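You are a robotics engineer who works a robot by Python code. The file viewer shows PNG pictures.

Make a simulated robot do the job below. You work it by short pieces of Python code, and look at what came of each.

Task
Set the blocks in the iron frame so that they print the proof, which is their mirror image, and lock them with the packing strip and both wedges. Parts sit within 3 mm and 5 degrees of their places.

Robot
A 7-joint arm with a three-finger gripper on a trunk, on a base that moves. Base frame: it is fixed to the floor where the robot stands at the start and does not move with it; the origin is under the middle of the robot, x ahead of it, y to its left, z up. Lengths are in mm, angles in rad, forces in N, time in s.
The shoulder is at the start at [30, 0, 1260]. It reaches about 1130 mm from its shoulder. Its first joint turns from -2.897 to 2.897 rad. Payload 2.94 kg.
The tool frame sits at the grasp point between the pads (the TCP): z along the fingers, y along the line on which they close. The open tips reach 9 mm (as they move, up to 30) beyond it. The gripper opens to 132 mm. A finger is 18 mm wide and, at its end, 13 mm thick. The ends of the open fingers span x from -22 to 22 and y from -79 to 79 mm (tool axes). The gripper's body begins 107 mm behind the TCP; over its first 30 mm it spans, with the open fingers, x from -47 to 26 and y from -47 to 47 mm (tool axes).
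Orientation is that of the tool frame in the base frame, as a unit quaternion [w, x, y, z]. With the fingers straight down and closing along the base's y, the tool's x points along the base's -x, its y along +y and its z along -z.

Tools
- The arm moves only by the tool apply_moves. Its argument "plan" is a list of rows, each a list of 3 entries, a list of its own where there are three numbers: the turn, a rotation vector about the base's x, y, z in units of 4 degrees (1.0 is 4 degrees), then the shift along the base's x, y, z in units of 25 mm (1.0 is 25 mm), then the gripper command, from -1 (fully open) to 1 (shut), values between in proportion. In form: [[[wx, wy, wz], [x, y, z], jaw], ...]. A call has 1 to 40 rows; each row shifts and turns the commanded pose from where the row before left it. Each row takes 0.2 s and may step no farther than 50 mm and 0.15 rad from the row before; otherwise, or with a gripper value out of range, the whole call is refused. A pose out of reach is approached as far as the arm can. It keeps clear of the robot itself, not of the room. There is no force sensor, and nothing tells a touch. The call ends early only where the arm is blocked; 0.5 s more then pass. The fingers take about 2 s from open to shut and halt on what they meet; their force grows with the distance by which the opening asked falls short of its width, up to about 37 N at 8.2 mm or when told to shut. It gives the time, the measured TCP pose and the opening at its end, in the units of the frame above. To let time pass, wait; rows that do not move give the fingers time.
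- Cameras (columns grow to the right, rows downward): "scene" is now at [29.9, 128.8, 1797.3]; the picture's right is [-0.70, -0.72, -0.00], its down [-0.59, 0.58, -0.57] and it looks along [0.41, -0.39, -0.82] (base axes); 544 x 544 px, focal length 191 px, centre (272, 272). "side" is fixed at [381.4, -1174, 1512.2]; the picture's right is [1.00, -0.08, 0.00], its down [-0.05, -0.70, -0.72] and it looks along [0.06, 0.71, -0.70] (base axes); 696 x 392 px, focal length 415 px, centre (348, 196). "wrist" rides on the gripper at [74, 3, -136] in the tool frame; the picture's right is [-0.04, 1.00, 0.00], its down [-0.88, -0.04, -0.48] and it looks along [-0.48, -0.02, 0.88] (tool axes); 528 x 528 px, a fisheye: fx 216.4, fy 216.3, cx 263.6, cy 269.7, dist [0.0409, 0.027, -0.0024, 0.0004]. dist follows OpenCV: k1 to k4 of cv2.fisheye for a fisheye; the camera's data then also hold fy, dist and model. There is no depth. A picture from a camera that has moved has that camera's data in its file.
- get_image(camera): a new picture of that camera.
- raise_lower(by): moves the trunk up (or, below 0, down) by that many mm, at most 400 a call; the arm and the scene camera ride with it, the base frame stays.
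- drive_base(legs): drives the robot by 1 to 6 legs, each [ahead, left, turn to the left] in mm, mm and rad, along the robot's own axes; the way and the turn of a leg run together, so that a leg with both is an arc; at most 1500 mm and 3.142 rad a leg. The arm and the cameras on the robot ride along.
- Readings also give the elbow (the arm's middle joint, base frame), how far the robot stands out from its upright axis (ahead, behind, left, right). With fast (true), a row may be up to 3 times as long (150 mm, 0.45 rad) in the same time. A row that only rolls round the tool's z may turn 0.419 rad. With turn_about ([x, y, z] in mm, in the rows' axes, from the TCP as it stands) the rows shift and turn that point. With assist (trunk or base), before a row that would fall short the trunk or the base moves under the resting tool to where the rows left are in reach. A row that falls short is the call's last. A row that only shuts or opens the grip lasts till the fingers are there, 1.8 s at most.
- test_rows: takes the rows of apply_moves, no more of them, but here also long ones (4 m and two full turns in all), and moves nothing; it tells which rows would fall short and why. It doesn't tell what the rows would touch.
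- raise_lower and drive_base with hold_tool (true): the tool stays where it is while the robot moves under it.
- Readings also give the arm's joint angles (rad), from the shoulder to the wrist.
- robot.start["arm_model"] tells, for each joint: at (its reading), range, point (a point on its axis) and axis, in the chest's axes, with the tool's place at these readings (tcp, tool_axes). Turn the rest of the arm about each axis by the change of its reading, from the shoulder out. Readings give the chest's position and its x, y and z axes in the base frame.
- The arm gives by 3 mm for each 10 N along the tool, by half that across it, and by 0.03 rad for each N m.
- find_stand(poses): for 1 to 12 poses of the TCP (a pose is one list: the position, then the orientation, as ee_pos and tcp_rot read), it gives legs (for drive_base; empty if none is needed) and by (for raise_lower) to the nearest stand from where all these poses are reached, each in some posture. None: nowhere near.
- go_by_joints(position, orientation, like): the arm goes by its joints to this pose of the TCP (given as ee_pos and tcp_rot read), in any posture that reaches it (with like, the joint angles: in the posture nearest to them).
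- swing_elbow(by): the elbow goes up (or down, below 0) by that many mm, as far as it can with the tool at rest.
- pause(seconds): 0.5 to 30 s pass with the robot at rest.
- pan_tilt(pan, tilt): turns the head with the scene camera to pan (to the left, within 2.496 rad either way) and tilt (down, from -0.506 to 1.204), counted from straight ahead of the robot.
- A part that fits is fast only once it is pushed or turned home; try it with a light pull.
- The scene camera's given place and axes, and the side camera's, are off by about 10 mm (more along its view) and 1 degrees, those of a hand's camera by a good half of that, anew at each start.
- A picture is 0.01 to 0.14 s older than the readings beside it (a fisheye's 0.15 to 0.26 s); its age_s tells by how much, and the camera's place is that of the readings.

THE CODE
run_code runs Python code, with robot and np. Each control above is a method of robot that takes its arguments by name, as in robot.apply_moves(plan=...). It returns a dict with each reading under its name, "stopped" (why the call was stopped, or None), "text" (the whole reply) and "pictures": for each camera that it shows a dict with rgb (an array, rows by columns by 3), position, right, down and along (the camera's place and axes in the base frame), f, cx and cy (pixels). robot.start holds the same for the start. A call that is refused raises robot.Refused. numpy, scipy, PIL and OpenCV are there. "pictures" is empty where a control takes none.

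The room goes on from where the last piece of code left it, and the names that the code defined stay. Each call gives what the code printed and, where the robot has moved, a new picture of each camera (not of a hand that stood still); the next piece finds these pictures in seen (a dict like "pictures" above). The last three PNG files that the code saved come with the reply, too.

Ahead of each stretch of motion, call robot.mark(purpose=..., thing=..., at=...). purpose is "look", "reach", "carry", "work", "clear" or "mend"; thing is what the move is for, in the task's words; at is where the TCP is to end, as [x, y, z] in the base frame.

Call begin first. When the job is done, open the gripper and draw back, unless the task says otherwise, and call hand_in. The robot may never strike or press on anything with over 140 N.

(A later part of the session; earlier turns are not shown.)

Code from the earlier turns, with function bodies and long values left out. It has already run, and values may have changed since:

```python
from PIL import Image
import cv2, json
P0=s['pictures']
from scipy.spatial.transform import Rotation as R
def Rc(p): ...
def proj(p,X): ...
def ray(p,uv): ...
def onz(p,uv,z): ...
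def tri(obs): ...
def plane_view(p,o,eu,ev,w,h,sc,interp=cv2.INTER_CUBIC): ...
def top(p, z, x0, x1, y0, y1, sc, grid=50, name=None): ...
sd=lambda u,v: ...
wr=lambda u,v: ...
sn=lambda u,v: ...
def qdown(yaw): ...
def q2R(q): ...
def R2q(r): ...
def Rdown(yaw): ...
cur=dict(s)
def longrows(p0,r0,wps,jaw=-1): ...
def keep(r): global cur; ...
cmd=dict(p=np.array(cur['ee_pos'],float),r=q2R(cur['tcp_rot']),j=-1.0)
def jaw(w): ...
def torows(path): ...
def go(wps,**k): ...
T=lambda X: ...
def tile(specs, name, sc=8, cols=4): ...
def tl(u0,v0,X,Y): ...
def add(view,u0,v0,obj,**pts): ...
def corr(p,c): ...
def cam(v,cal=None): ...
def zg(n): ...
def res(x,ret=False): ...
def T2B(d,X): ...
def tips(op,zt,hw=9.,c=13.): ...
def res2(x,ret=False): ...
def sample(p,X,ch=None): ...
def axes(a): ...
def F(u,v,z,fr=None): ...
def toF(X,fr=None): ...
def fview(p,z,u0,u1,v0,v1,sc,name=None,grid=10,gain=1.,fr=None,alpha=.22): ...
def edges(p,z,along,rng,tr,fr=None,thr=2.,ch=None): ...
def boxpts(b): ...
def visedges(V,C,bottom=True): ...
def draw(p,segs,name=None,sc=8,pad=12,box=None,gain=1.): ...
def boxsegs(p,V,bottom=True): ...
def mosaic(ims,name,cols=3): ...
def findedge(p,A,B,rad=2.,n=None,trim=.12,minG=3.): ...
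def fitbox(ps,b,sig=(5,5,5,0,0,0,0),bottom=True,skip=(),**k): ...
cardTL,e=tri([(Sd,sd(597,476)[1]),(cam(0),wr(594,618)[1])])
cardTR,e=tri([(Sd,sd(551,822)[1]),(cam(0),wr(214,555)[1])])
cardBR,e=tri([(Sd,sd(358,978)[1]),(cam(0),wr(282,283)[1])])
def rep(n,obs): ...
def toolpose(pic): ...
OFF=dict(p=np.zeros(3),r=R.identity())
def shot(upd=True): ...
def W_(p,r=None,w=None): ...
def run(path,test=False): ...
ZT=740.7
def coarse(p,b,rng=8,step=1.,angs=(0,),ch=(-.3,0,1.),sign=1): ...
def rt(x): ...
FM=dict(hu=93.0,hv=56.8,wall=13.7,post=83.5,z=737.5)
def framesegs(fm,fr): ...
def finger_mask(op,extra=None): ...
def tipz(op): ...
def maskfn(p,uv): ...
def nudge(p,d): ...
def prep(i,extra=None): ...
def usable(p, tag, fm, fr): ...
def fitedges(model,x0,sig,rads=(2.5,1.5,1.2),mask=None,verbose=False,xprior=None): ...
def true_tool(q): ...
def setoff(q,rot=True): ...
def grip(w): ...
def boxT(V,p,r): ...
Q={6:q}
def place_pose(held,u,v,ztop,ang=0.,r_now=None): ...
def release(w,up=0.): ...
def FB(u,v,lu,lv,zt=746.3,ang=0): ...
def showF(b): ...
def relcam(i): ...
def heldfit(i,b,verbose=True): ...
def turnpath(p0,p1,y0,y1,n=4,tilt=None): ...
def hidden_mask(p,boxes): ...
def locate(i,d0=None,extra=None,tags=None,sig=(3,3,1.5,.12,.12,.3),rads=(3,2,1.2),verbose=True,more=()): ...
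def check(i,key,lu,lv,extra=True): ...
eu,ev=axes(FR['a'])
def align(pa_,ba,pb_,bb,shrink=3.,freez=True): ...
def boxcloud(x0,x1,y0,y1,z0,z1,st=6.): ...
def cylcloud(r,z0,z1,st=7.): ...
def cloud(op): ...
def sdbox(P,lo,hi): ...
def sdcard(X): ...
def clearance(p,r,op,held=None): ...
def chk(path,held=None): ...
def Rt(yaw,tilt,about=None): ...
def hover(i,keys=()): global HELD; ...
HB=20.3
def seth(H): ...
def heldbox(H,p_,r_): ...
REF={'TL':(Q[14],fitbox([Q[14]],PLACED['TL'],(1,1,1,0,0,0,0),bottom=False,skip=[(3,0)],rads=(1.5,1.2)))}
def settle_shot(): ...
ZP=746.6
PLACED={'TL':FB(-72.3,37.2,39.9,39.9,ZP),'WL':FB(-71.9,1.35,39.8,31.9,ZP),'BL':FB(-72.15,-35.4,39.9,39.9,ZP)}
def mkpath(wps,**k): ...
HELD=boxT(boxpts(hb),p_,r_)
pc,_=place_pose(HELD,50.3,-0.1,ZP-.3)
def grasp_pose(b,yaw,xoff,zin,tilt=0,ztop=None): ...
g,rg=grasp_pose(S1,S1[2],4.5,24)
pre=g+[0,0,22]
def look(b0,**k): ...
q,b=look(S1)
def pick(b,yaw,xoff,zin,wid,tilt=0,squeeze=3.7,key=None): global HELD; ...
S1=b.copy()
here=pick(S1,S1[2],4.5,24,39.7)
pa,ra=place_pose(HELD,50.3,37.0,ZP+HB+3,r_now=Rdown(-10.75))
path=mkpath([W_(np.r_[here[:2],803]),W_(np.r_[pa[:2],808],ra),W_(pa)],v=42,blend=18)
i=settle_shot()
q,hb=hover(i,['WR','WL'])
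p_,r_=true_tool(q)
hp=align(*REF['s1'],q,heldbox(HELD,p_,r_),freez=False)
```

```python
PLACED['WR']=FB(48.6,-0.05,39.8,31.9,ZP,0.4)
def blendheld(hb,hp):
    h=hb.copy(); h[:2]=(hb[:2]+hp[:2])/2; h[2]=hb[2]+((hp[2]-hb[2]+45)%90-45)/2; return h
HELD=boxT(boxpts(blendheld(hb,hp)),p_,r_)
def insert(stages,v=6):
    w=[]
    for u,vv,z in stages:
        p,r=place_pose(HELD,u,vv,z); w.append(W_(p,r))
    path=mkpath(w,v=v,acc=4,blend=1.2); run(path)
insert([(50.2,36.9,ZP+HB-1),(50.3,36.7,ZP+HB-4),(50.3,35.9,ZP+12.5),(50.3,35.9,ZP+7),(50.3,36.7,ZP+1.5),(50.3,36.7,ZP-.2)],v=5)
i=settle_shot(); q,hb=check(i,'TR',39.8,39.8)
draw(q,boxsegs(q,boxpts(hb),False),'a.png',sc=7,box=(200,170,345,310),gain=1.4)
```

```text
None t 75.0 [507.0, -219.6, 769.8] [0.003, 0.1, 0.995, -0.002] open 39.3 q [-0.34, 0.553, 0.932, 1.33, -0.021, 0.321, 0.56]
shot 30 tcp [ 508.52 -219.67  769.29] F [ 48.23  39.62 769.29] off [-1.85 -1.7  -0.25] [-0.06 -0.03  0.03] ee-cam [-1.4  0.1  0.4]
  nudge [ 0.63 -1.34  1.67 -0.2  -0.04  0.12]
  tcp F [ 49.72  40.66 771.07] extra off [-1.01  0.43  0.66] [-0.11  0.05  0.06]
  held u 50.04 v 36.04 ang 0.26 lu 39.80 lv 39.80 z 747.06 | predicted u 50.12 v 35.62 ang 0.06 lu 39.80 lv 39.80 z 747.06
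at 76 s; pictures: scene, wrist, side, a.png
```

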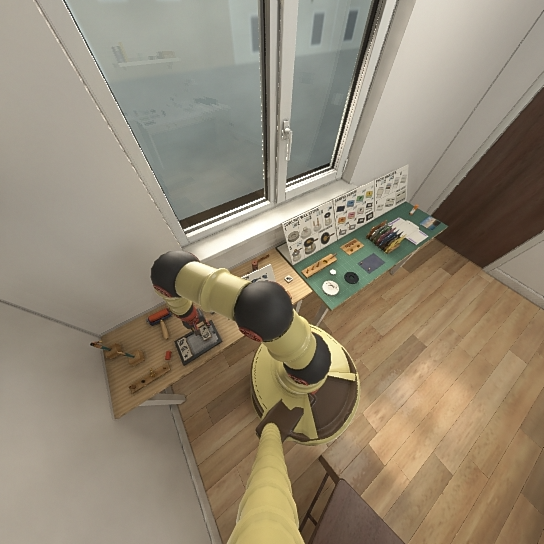

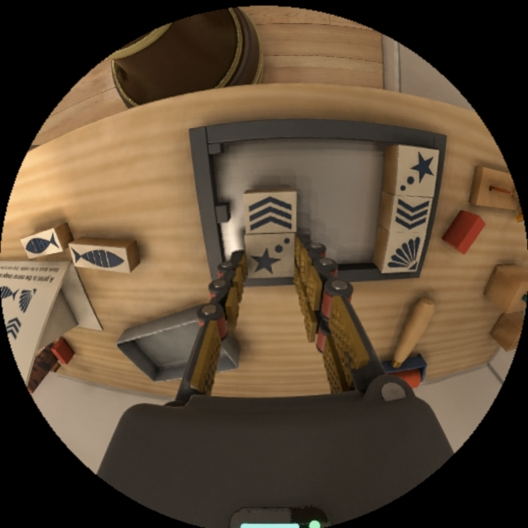

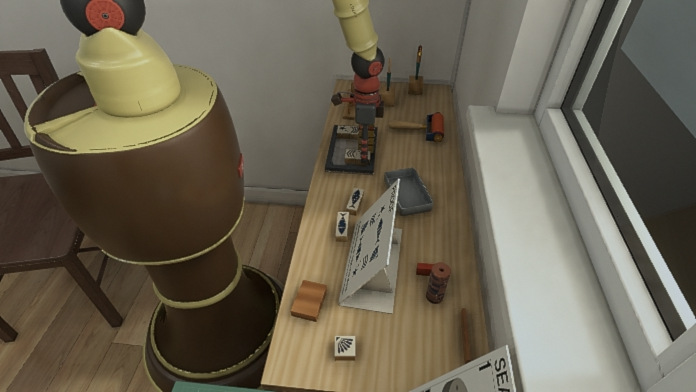

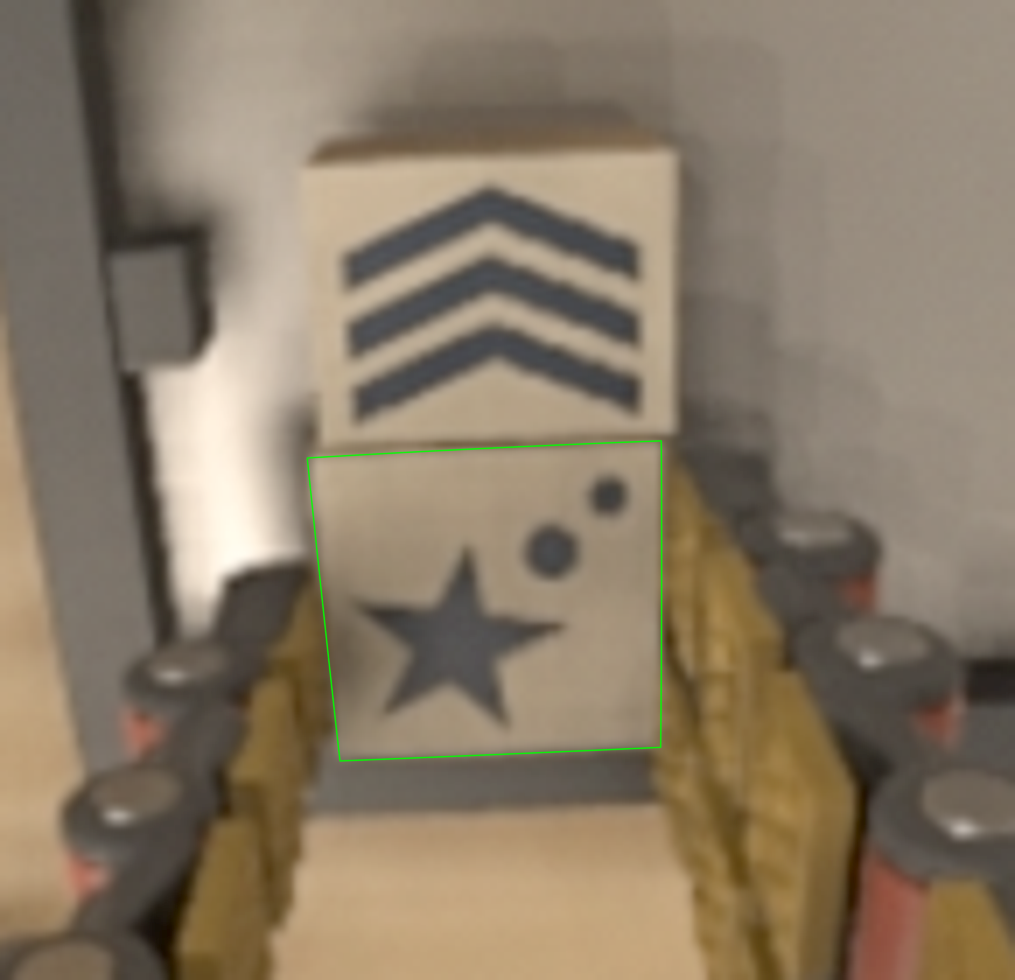

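```python
robot.mark(purpose='clear',thing='star block',at=[float(v) for v in F(50,41,805)])
release(50,0.6)
i=shot(upd=False); q,x=locate(i,extra=HELD,verbose=False); q['mask']=None
b=align(*REF['s1'],q,FB(50.1,36.1,39.8,39.8,ZP),freez=False); print('TR',showF(b)); PLACED['TR']=b
b=align(*REF['wB'],q,FB(48.6,0,31.9,39.8,ZP,90),freez=False); print('WR',showF(b))
b=fitbox([q],PLACED['WR'],(2,2,2,0,0,0,0),bottom=False,rads=(1.5,1.2),skip=[(1,2)]); print('WR',showF(b)); PLACED['WR']=b
SH=np.array([404.2,-795.7,-94.5,39.8,39.8,ZT,HB])
here=cmd['p']+OFF['p']; OFF['p']=np.array([0,-3.5,1.8]); OFF['r']=R.identity()
g,rg=grasp_pose(SH,SH[2],-4.5,24); pre=g+[0,0,24]
path=mkpath([W_(np.r_[here[:2],808]),W_((425,-400,818),Rdown(-30),56),W_((395,-640,818),Rdown(-72)),W_(np.r_[g[:2],810],rg),W_(pre)],v=46,w=.145,blend=22); chk(path)
robot.mark(purpose='reach',thing='shell block',at=[float(v) for v in g])
run(path)
q,b=look(SH,rng=10)
```

```text
None t 76.4 [507.3, -219.5, 770.0] [0.001, 0.1, 0.995, -0.004] open 50.0 q [-0.34, 0.553, 0.93, 1.328, -0.021, 0.323, 0.562]
shot 31 tcp [ 508.69 -219.5   769.54] F [ 48.03  39.76 769.54] off [-1.68 -1.53 -0.6 ] [-0.12  0.02  0.03] ee-cam [-1.4 -0.   0.5]
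  nudge [ 0.76 -1.51  1.52 -0.17 -0.04  0.09]
TR u 50.03 v 36.09 ang -0.11 lu 39.80 lv 39.80 z 746.60
WR u 49.26 v -0.62 ang 89.28 lu 31.90 lv 39.80 z 746.60
WR u 48.55 v -0.49 ang -0.40 lu 39.80 lv 31.90 z 746.60
18 rows {'sill': (189.9, 17), 'wall': (239.6, 16), 'card': (-4.2, 12), 'cyl': (138.4, 12), 'poster': (77.4, 17), 'low': (749.3, 0)}
None t 81.3 [403.3, -790.0, 788.1] [0.001, 0.733, 0.68, 0.0] open 56.2 q [0.799, 0.588, 0.859, 1.297, 0.009, 0.391, 0.838]
shot 32 tcp [ 404.6  -789.82  787.99] F [627.76  43.87 787.99] off [ 0.05 -2.1   1.09] [-0.09 -0.18  0.26] ee-cam [-1.3 -0.2 -0.1]
   edges 15:-0.00 15:-0.02 15:-0.09 17:0.02
[ 405.4746 -797.7831  -94.4721   39.711    39.5066  740.7      20.3   ]
true tcp [ 404.55 -791.21  788.7 ] F [629.14  44.08 788.7 ] off [ 0.  -3.5  1.8] [-0.09 -0.18  0.26]
at 82 s; pictures: scene, wrist, side, a.png
```

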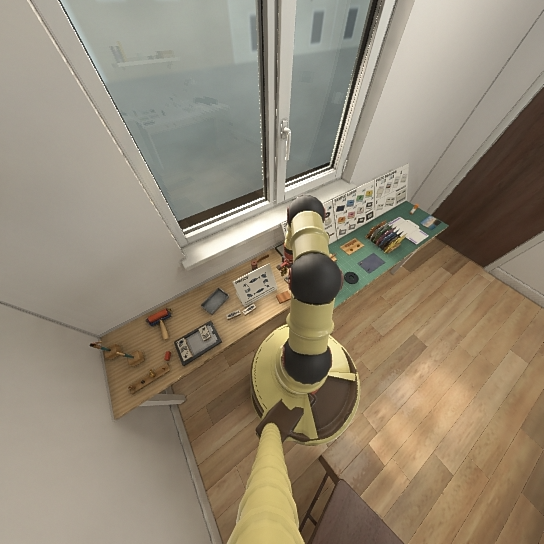

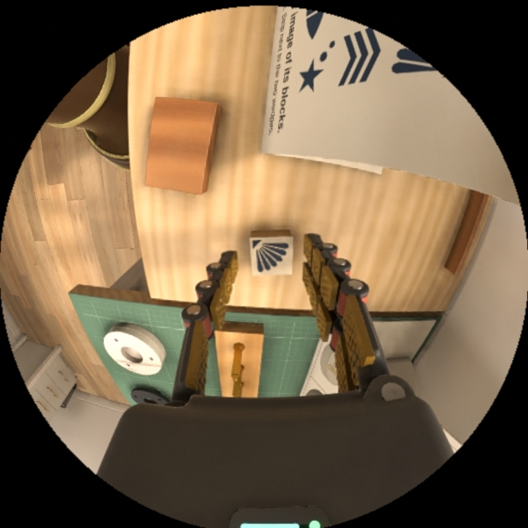

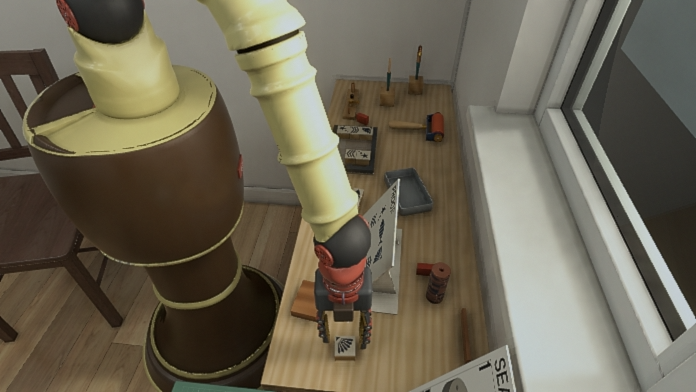

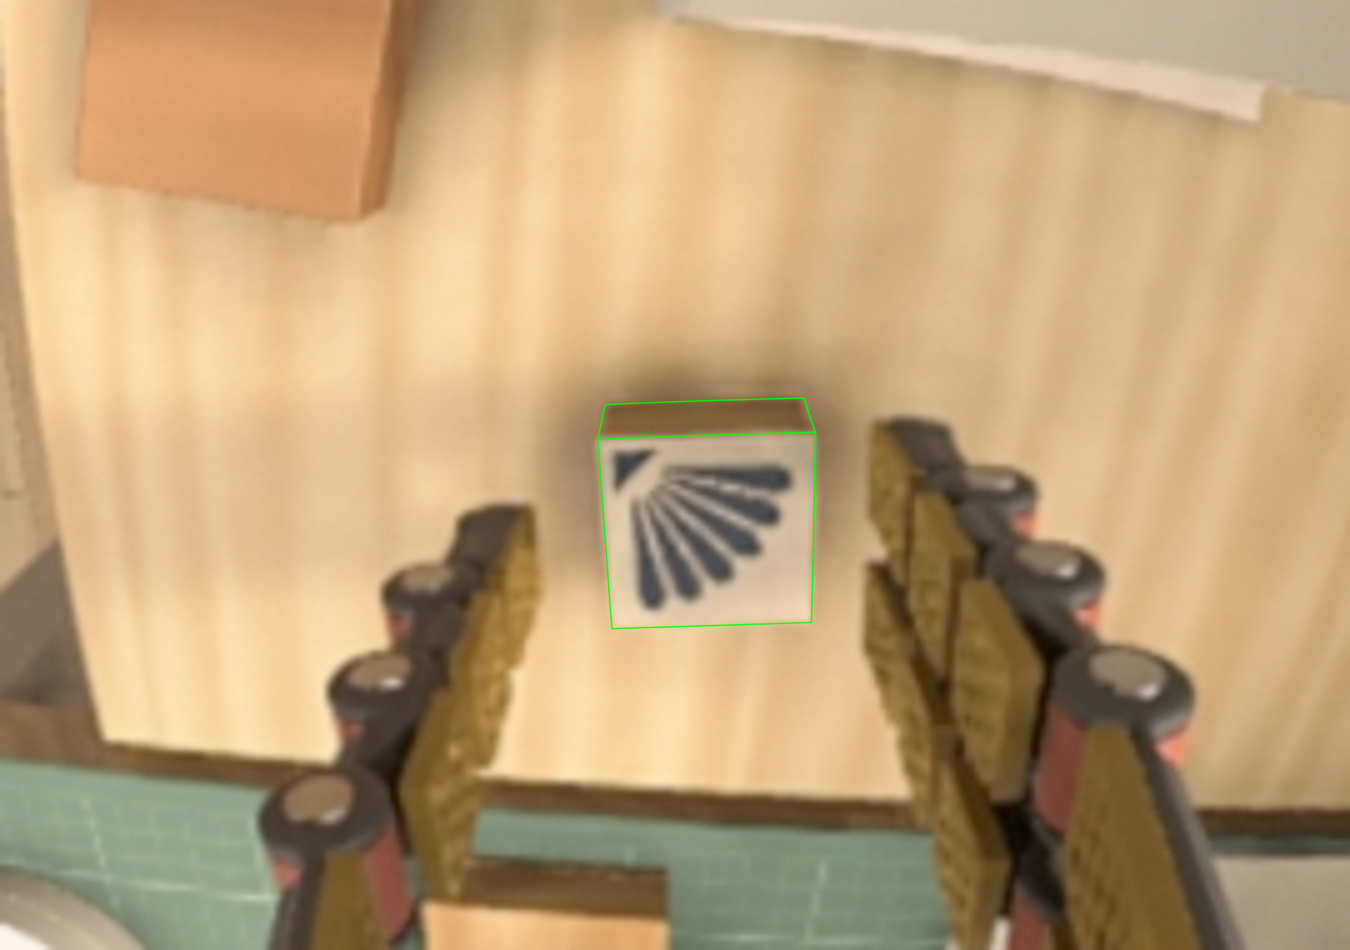

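```python
A=P0['side']['rgb'];B=seen['side']['rgb']
box=(365,170,425,320)
ims=[np.array(Image.fromarray(x).crop(box).resize((420,1050),Image.BICUBIC)) for x in (A,B)]
ims.append(np.clip(128+3*(ims[0].astype(float)/ims[0].mean()-ims[1]/ims[1].mean())*ims[0].mean(),0,255).astype(np.uint8))
mosaic(ims,'a.png')
for bx in [(385,176,404,215),(378,285,402,316)]:
    a=cv2.cvtColor(A,cv2.COLOR_RGB2GRAY)[bx[1]:bx[3],bx[0]:bx[2]].astype(np.float32); c=cv2.cvtColor(B,cv2.COLOR_RGB2GRAY)[bx[1]:bx[3],bx[0]:bx[2]].astype(np.float32)
    w=np.eye(2,3,dtype=np.float32); cc,w=cv2.findTransformECC(a,c,w,cv2.MOTION_TRANSLATION,(3,100,1e-6),None,1); print(cc,w[:,2])
qq=Q[32]; print('card corner now',proj(qq,cardBR),onz(qq,np.array([262.,152.]),722), cardBR)
def safe(path,held=None,lim=6):
    c=chk(path,held); bad={k:v for k,v in c.items() if k!='low' and v[0]<lim}
    if bad: raise RuntimeError('too close: %s'%bad)
    return run(path)
```

```text
0.8170068519367957 [1.0608 0.113 ]
0.9160877298127262 [4.1848 0.8416]
card corner now [252.9097 142.6702] [ 407.759  -703.1575  722.    ] [ 400.9033 -693.935   723.6233]
at 82 s; pictures: a.png
```

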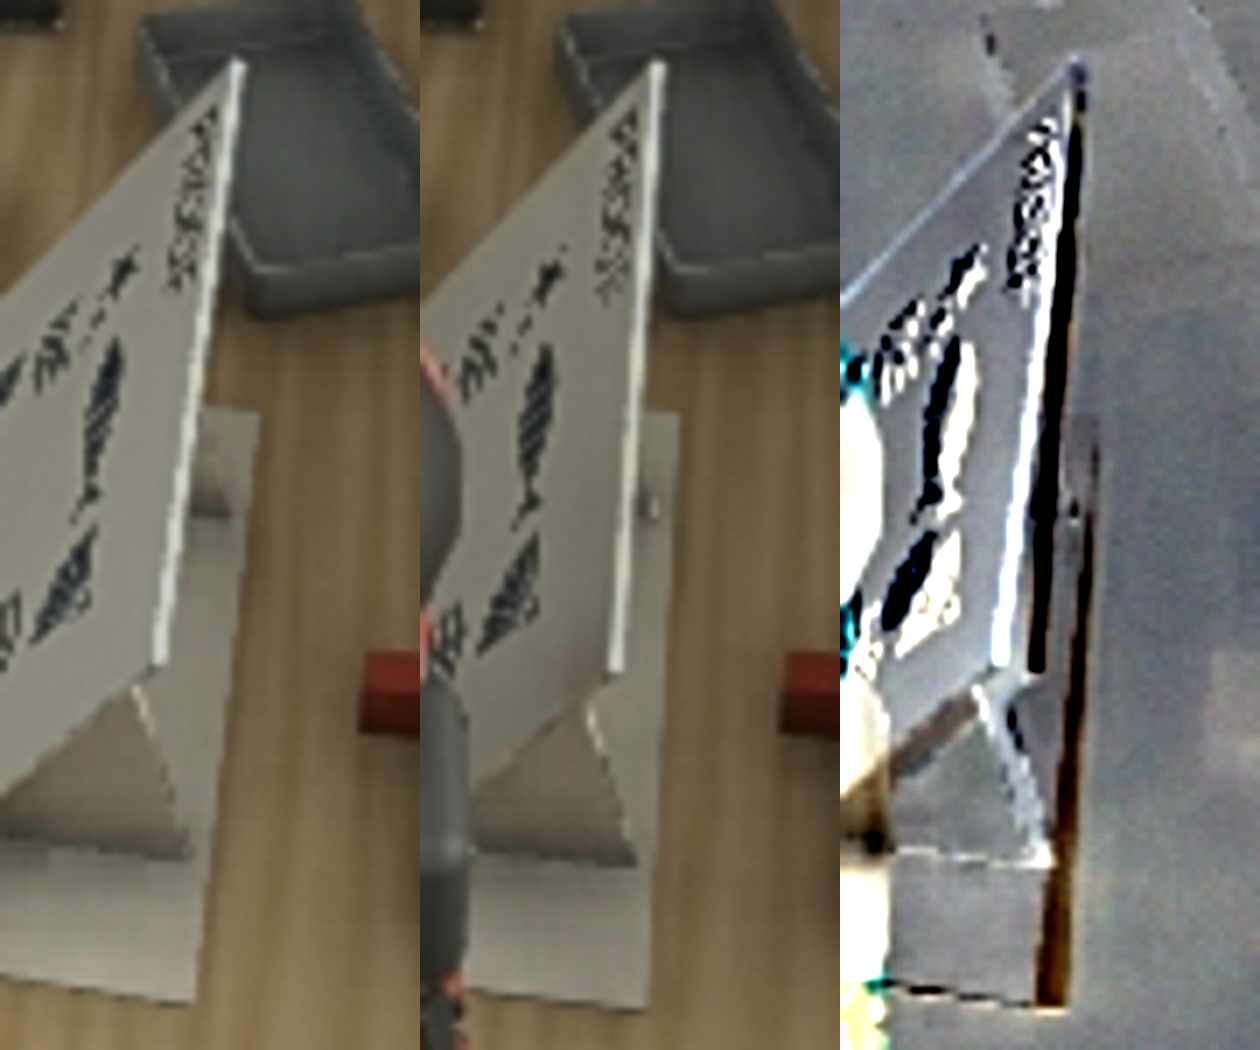

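```python
cardTR=cardTR+[9.7,-2.6,0]; cardBR=cardBR+[9.5,-2.6,0]
ce=(cardTR-cardTL)/np.linalg.norm(cardTR-cardTL); ce[2]=0; cn=np.array([-ce[1],ce[0],0]); cL=np.linalg.norm(cardTR-cardTL)
def pick(b,yaw,xoff,zin,wid,tilt=0,squeeze=3.7,key=None):
    global HELD
    g,rg=grasp_pose(b,yaw,xoff,zin,tilt)
    path=mkpath([W_(g+[0,0,9],rg),W_(g)],v=12,acc=8,blend=4); safe(path,lim=4); grip(wid-squeeze)
    i=shot(upd=False); HELD,q,bb=heldfit(i,b)
    assert abs(cur['opening']-wid)<1.6
    return cmd['p']+OFF['p']
SH=b.copy(); SH[3:5]=39.8; REF['sh']=(q,SH.copy())
here=pick(SH,SH[2],-4.5,24,39.7)
OFF['p']=np.array([-.3,-4.3,1.4]); OFF['r']=R.identity()
pa,ra=place_pose(HELD,50.3,-37.5,ZP+HB+3,r_now=Rdown(-10.75))
path=mkpath([W_(np.r_[here[:2],806]),W_((366,-720,822),Rdown(-80)),W_((385,-560,822),Rdown(-45)),W_((415,-400,818),Rdown(-15)),W_(np.r_[pa[:2],810],ra),W_(pa)],v=46,w=.145,blend=20)
robot.mark(purpose='carry',thing='shell block',at=[float(v) for v in pa-[0,0,HB+3]])
safe(path,HELD,12)
i=settle_shot(); q,hb=hover(i,['TR','WL'])
p_,r_=true_tool(q)
hp=align(*REF['sh'],q,heldbox(HELD,p_,r_),freez=False); print('held by pattern',showF(hp))
print('TR by pattern',showF(align(*REF['s1'],q,PLACED['TR'],freez=False)))
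```

```text
3 rows {'sill': (189.5, 0), 'wall': (238.0, 2), 'card': (58.4, 0), 'cyl': (151.1, 2), 'poster': (75.0, 2), 'low': (735.1, 2)}
None t 82.9 [403.9, -792.1, 764.1] [-0.002, 0.737, 0.676, 0.001] open 56.2 q [0.801, 0.646, 0.857, 1.257, 0.007, 0.38, 0.846]
None t 84.2 [404.7, -792.6, 764.3] [-0.003, 0.736, 0.676, 0.001] open 39.3 q [0.801, 0.649, 0.855, 1.255, 0.007, 0.384, 0.848]
shot 33 tcp [ 406.41 -793.32  764.26] F [630.86  46.3  764.26] off [ 0.58 -3.52  1.36] [ 0.28  0.01 -0.13] ee-cam [-1.7  0.7  0. ]
   edges 16:-0.02 17:0.41 16:0.01 19:0.19
in hand [-4.21 -0.1  23.97] yaw -179.78
19 rows {'sill': (188.4, 0), 'wall': (242.4, 0), 'card': (34.9, 2), 'cyl': (156.3, 0), 'poster': (75.4, 0), 'low': (727.4, 0)}
None t 89.1 [426.1, -204.4, 794.5] [-0.003, 0.093, 0.996, -0.002] open 39.3 q [-0.429, 0.41, 0.969, 1.539, 0.005, 0.227, 0.611]
shot 34 tcp [ 427.12 -203.85  795.53] F [ 47.87 -43.3  795.53] off [-1.59 -1.77  3.03] [-0.03  0.03 -0.17] ee-cam [-1.  -0.6 -1. ]
  nudge [ 0.68 -1.31 -1.22 -0.05 -0.05 -0.01]
true tcp [ 427.91 -205.29  794.39] F [ 49.14 -42.26 794.39] off [-0.8  -3.21  1.89] [-0.08 -0.02 -0.18]
   edges 10:-0.12 13:0.19 10:-0.02 14:0.11
  TR u 50.27 v 36.50 ang -0.50 lu 39.80 lv 39.80 z 746.60 | was u 50.03 v 36.09 ang -0.11 lu 39.80 lv 39.80 z 746.60
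   edges 2:-0.22 1:0.57 10:-0.10 8:-0.02
  WL u -71.68 v 1.65 ang 0.61 lu 39.80 lv 31.90 z 746.60 | was u -71.90 v 1.35 ang 0.00 lu 39.80 lv 31.90 z 746.60
   edges 16:0.22 13:-0.10 15:0.18 18:-0.27
  held u 49.44 v -38.47 ang 0.78 lu 39.80 lv 39.80 z 770.39 | predicted u 49.37 v -38.18 ang -0.18 lu 39.80 lv 39.80 z 770.39
  tilt of held [ 0.01  0.04 -0.01 -0.04]
held by pattern u 49.32 v -38.33 ang 0.86 lu 39.80 lv 39.80 z 770.39
TR by pattern u 50.22 v 36.15 ang -0.18 lu 39.80 lv 39.80 z 746.60
at 90 s; pictures: scene, wrist, side, a.png
```

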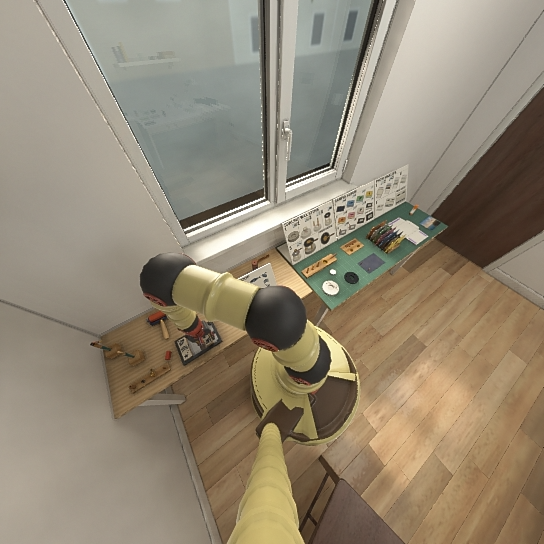

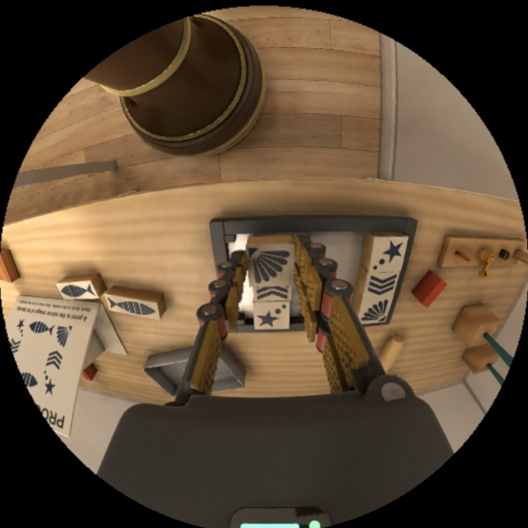

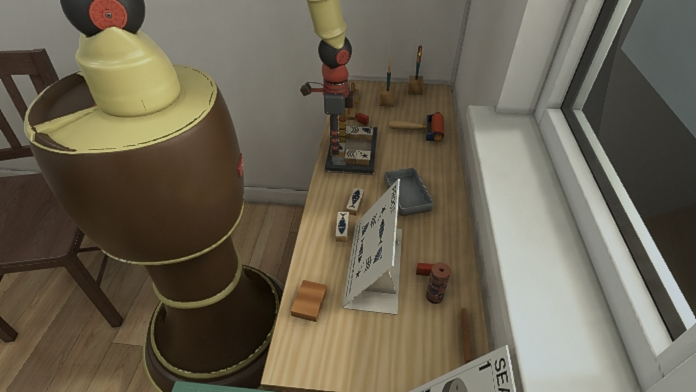

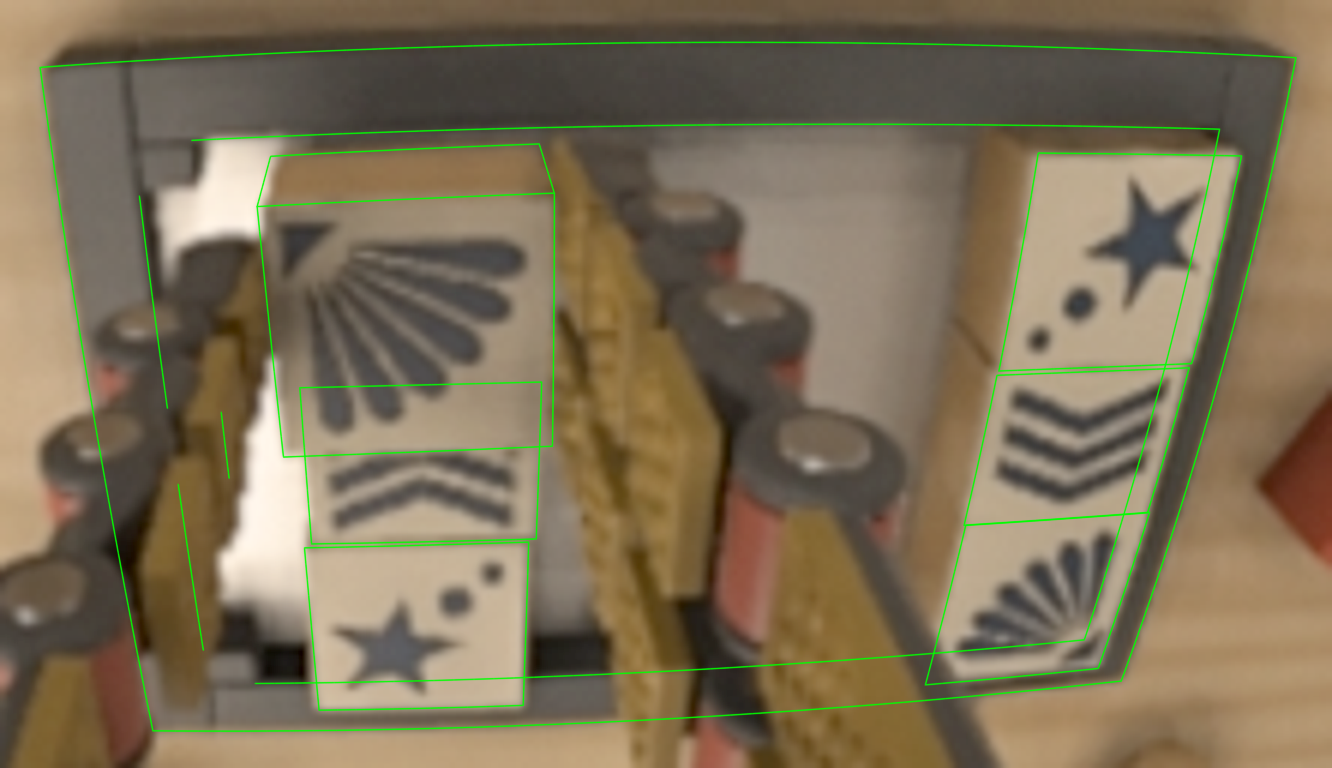

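```python
h=blendheld(hb,hp); h[2]-=.15
HELD=boxT(boxpts(h),p_,r_)
insert([(50.3,-37.9,ZP+HB+.5),(50.3,-37.7,ZP+HB-3),(50.3,-35.6,ZP+14.5),(50.3,-35.6,ZP+8),(50.3,-36.0,ZP+2),(50.3,-36.0,ZP-.2)],v=4.5)
i=settle_shot(); q,hb=check(i,'BR',39.8,39.8)
draw(q,boxsegs(q,boxpts(hb),False),'a.png',sc=7,box=(200,200,345,360),gain=1.4)
```

```text
None t 91.3 [429.0, -205.2, 769.3] [-0.004, 0.098, 0.995, -0.002] open 39.3 q [-0.424, 0.471, 0.976, 1.494, 0.002, 0.206, 0.618]
shot 35 tcp [ 430.77 -204.46  769.77] F [ 47.79 -39.6  769.77] off [-0.14 -1.07  1.26] [-0.03  0.08  0.1 ] ee-cam [-1.8 -0.7 -0.4]
  nudge [ 0.07 -2.43  0.48  0.02 -0.01 -0.03]
  tcp F [ 50.17 -39.06 770.26] extra off [ 0.75 -0.3  -0.14] [0.06 0.09 0.25]
  held u 50.64 v -35.11 ang -1.38 lu 39.80 lv 39.80 z 746.25 | predicted u 50.42 v -35.25 ang 0.25 lu 39.80 lv 39.80 z 746.25
at 92 s; pictures: scene, wrist, side, a.png
```

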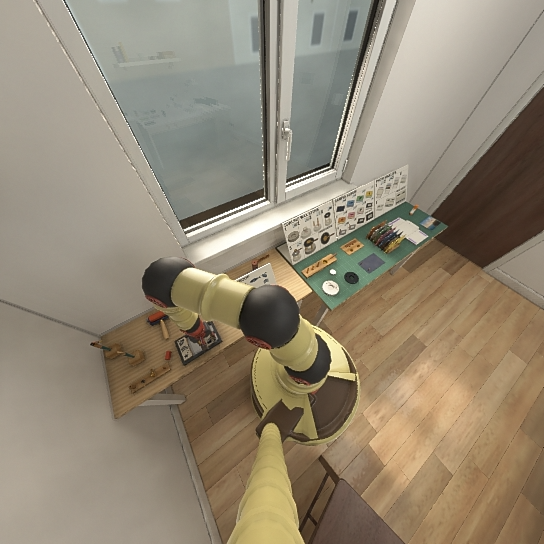

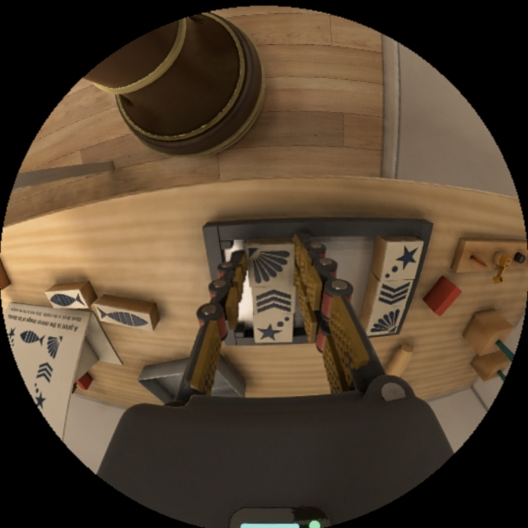

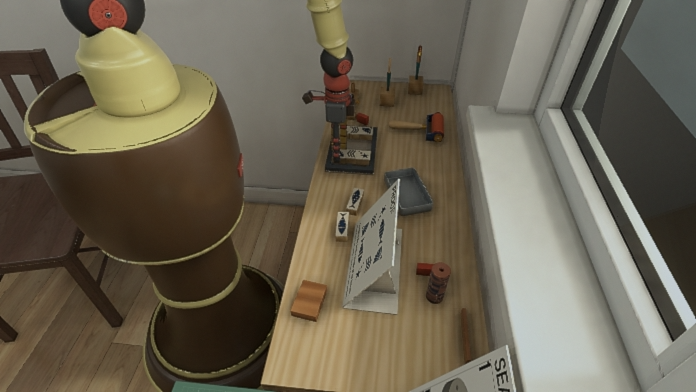

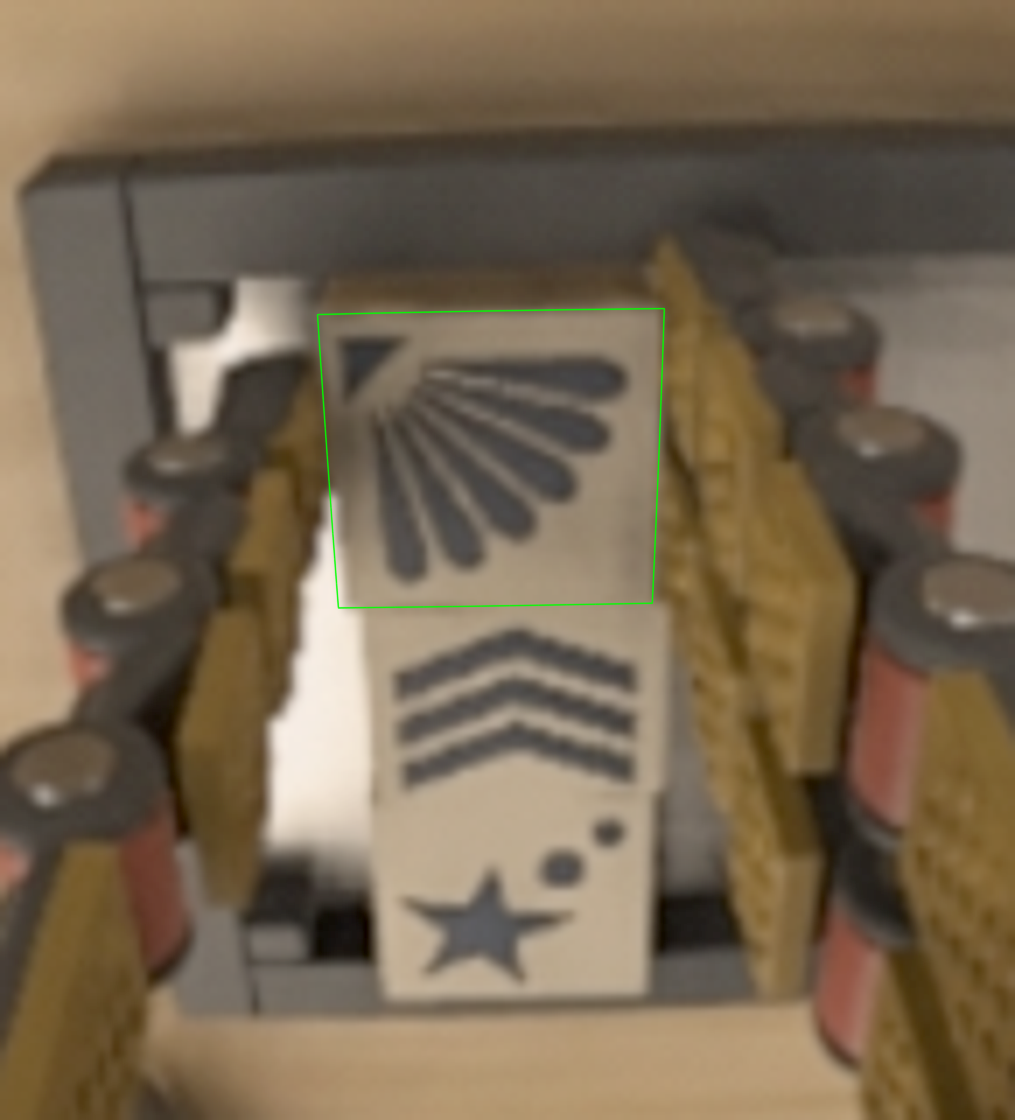

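```python
PLACED['BR']=FB(50.4,-35.2,39.8,39.8,ZP)
release(50)
setoff(q,rot=False)
here=cmd['p']+OFF['p']; h=toF(here); print(h)
robot.mark(purpose='work',thing='chevron block',at=[float(v) for v in F(55.1,h[1]+18,h[2])])
go([W_(F(h[0],h[1]+17,h[2])),W_(F(55.2,h[1]+18,h[2]))],v=7,acc=5,blend=2,vend=1.2)
i=settle_shot(); q,x=locate(i,extra=None,verbose=False); q['mask']=None; print(toF(true_tool(q)[0]))
print('BR',showF(align(*REF['sh'],q,FB(50.4,-35.2,39.8,39.8,ZP),freez=False)))
print('WR',showF(align(*REF['wB'],q,FB(50.4,0.5,31.9,39.8,ZP,90),freez=False)))
print('TR',showF(align(*REF['s1'],q,PLACED['TR'],freez=False)))
F2=np.array([464.2,-395,70.5,79.8,27.8,ZT,HB]); F2=fitbox([q],coarse(q,F2),(5,5,5,0,0,0,0),bottom=False,rads=(1.5,1.2)); print(F2)
F1=np.array([424,-478,88,79.8,27.8,ZT,HB]); F1=fitbox([q],coarse(q,F1,angs=(-4,-2,0,2,4)),(5,5,5,0,0,0,0),bottom=False,rads=(1.5,1.2)); print(F1)
draw(q,boxsegs(q,boxpts(F1),False)+boxsegs(q,boxpts(F2),False),'a.png',sc=5,box=(30,180,345,360),gain=1.4)
```

```text
None t 92.7 [429.3, -205.1, 769.1] [-0.005, 0.098, 0.995, -0.002] open 49.9 q [-0.424, 0.473, 0.974, 1.492, 0.007, 0.208, 0.613]
true tcp [ 430.86 -206.9   770.26] F [ 50.17 -39.06 770.26] off [-0.04 -3.51  1.75] [-0.08 -0.02 -0.18]
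[ 50.1675 -39.0571 770.255 ]
None t 94.0 [445.7, -215.1, 771.4] [-0.005, 0.097, 0.995, -0.002] open 49.9 q [-0.394, 0.489, 0.96, 1.468, 0.002, 0.229, 0.586]
shot 36 tcp [ 447.85 -213.18  769.37] F [ 53.17 -21.19 769.37] off [ 0.2  -1.49  0.86] [-0.04  0.16  0.01] ee-cam [-2.1 -1.8  1.9]
  nudge [-0.77 -1.34  0.71 -0.13 -0.07  0.04]
[ 54.8463 -21.4731 770.2093]
BR u 50.38 v -35.38 ang 0.15 lu 39.80 lv 39.80 z 746.60
WR u 50.95 v 0.65 ang 89.42 lu 31.90 lv 39.80 z 746.60
TR u 50.27 v 36.37 ang 0.10 lu 39.80 lv 39.80 z 746.60
[ 463.8777 -395.4579   70.1477   79.8      27.8     740.7      20.3   ]
[ 422.9563 -481.1383   81.9335   79.8      27.8     740.7      20.3   ]
at 95 s; pictures: scene, wrist, side, a.png
```

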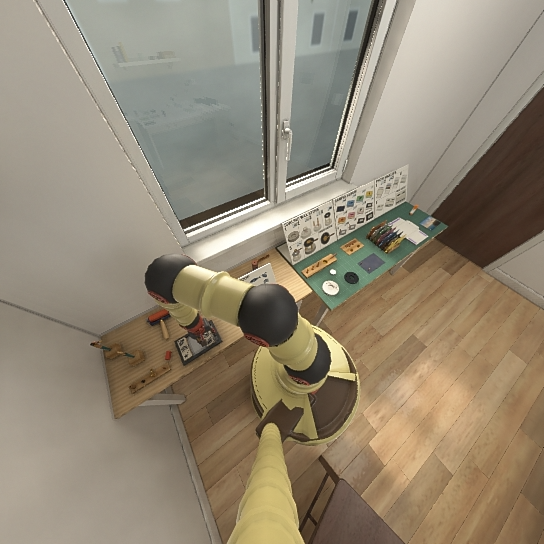

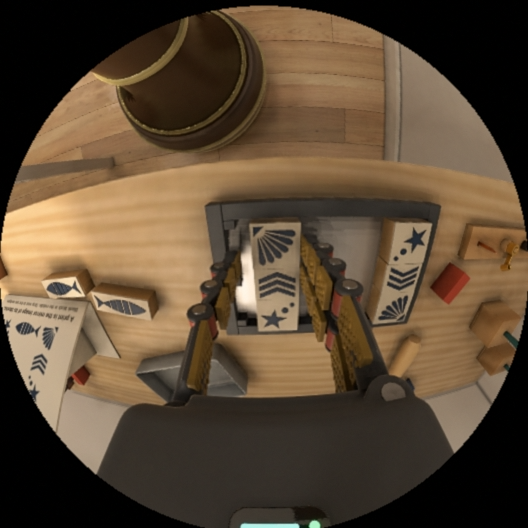

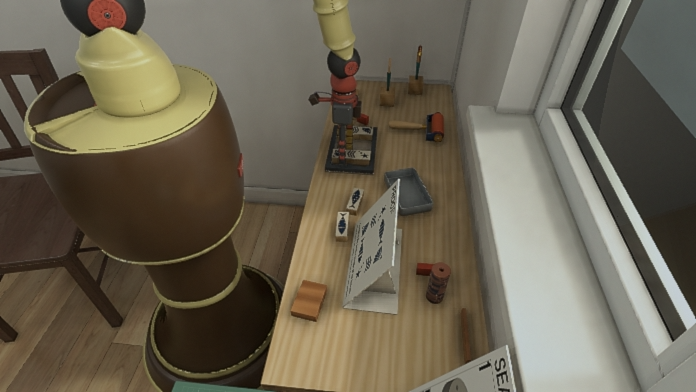

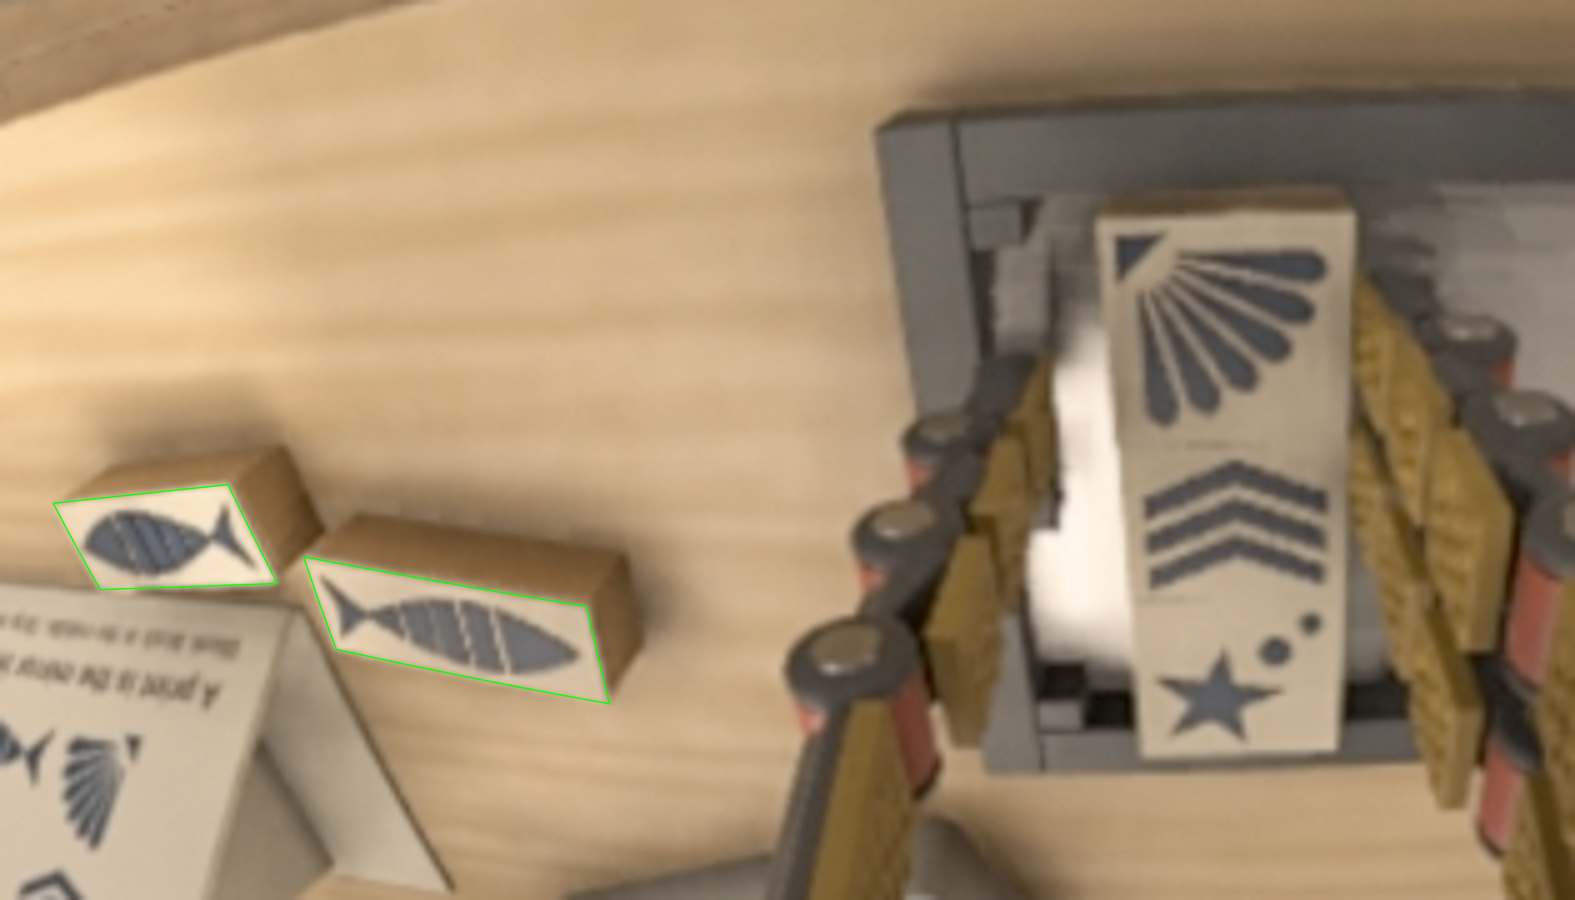

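```python
PLACED['BR']=FB(50.4,-35.4,39.8,39.8,ZP); PLACED['WR']=FB(50.3,0.6,39.8,31.9,ZP); PLACED['TR']=FB(50.25,36.5,39.8,39.8,ZP)
here=cmd['p']+OFF['p']; OFF['p']=np.array([0,-3.8,1.7]); OFF['r']=R.identity()
g,rg=grasp_pose(F2,F2[2],0,23.5); pre=g+[0,0,22]
path=mkpath([W_(here+[0,0,8]-1.5*eu),W_(np.r_[here[:2],795]-1.5*eu),W_((452,-300,803),Rdown(30),42),W_(np.r_[g[:2],798],rg),W_(pre)],v=42,w=.145,blend=10)
robot.mark(purpose='reach',thing='fish block',at=[float(v) for v in g])
safe(path,None,12)
q,b=look(F2)
```

```text
14 rows {'sill': (204.5, 13), 'wall': (258.9, 13), 'card': (54.2, 13), 'cyl': (253.6, 13), 'poster': (394.6, 13), 'low': (747.4, 0)}
None t 97.9 [460.0, -394.8, 784.8] [0.002, -0.574, 0.819, -0.002] open 42.0 q [0.003, 0.422, 0.974, 1.55, -0.002, 0.188, -1.223]
shot 37 tcp [ 461.29 -392.96  785.99] F [227.29  25.55 785.99] off [-2.58 -1.3   1.49] [ 0.02 -0.12 -0.06] ee-cam [-1.3 -1.7 -1.3]
   edges 31:-0.01 10:0.02 31:-0.01 12:0.01
[ 465.7332 -394.7084   70.0561   79.9045   27.7078  740.7      20.3   ]
true tcp [ 463.88 -395.46  786.2 ] F [229.26  28.55 786.2 ] off [ 0.  -3.8  1.7] [ 0.02 -0.12 -0.06]
at 98 s; pictures: scene, wrist, side, a.png
```

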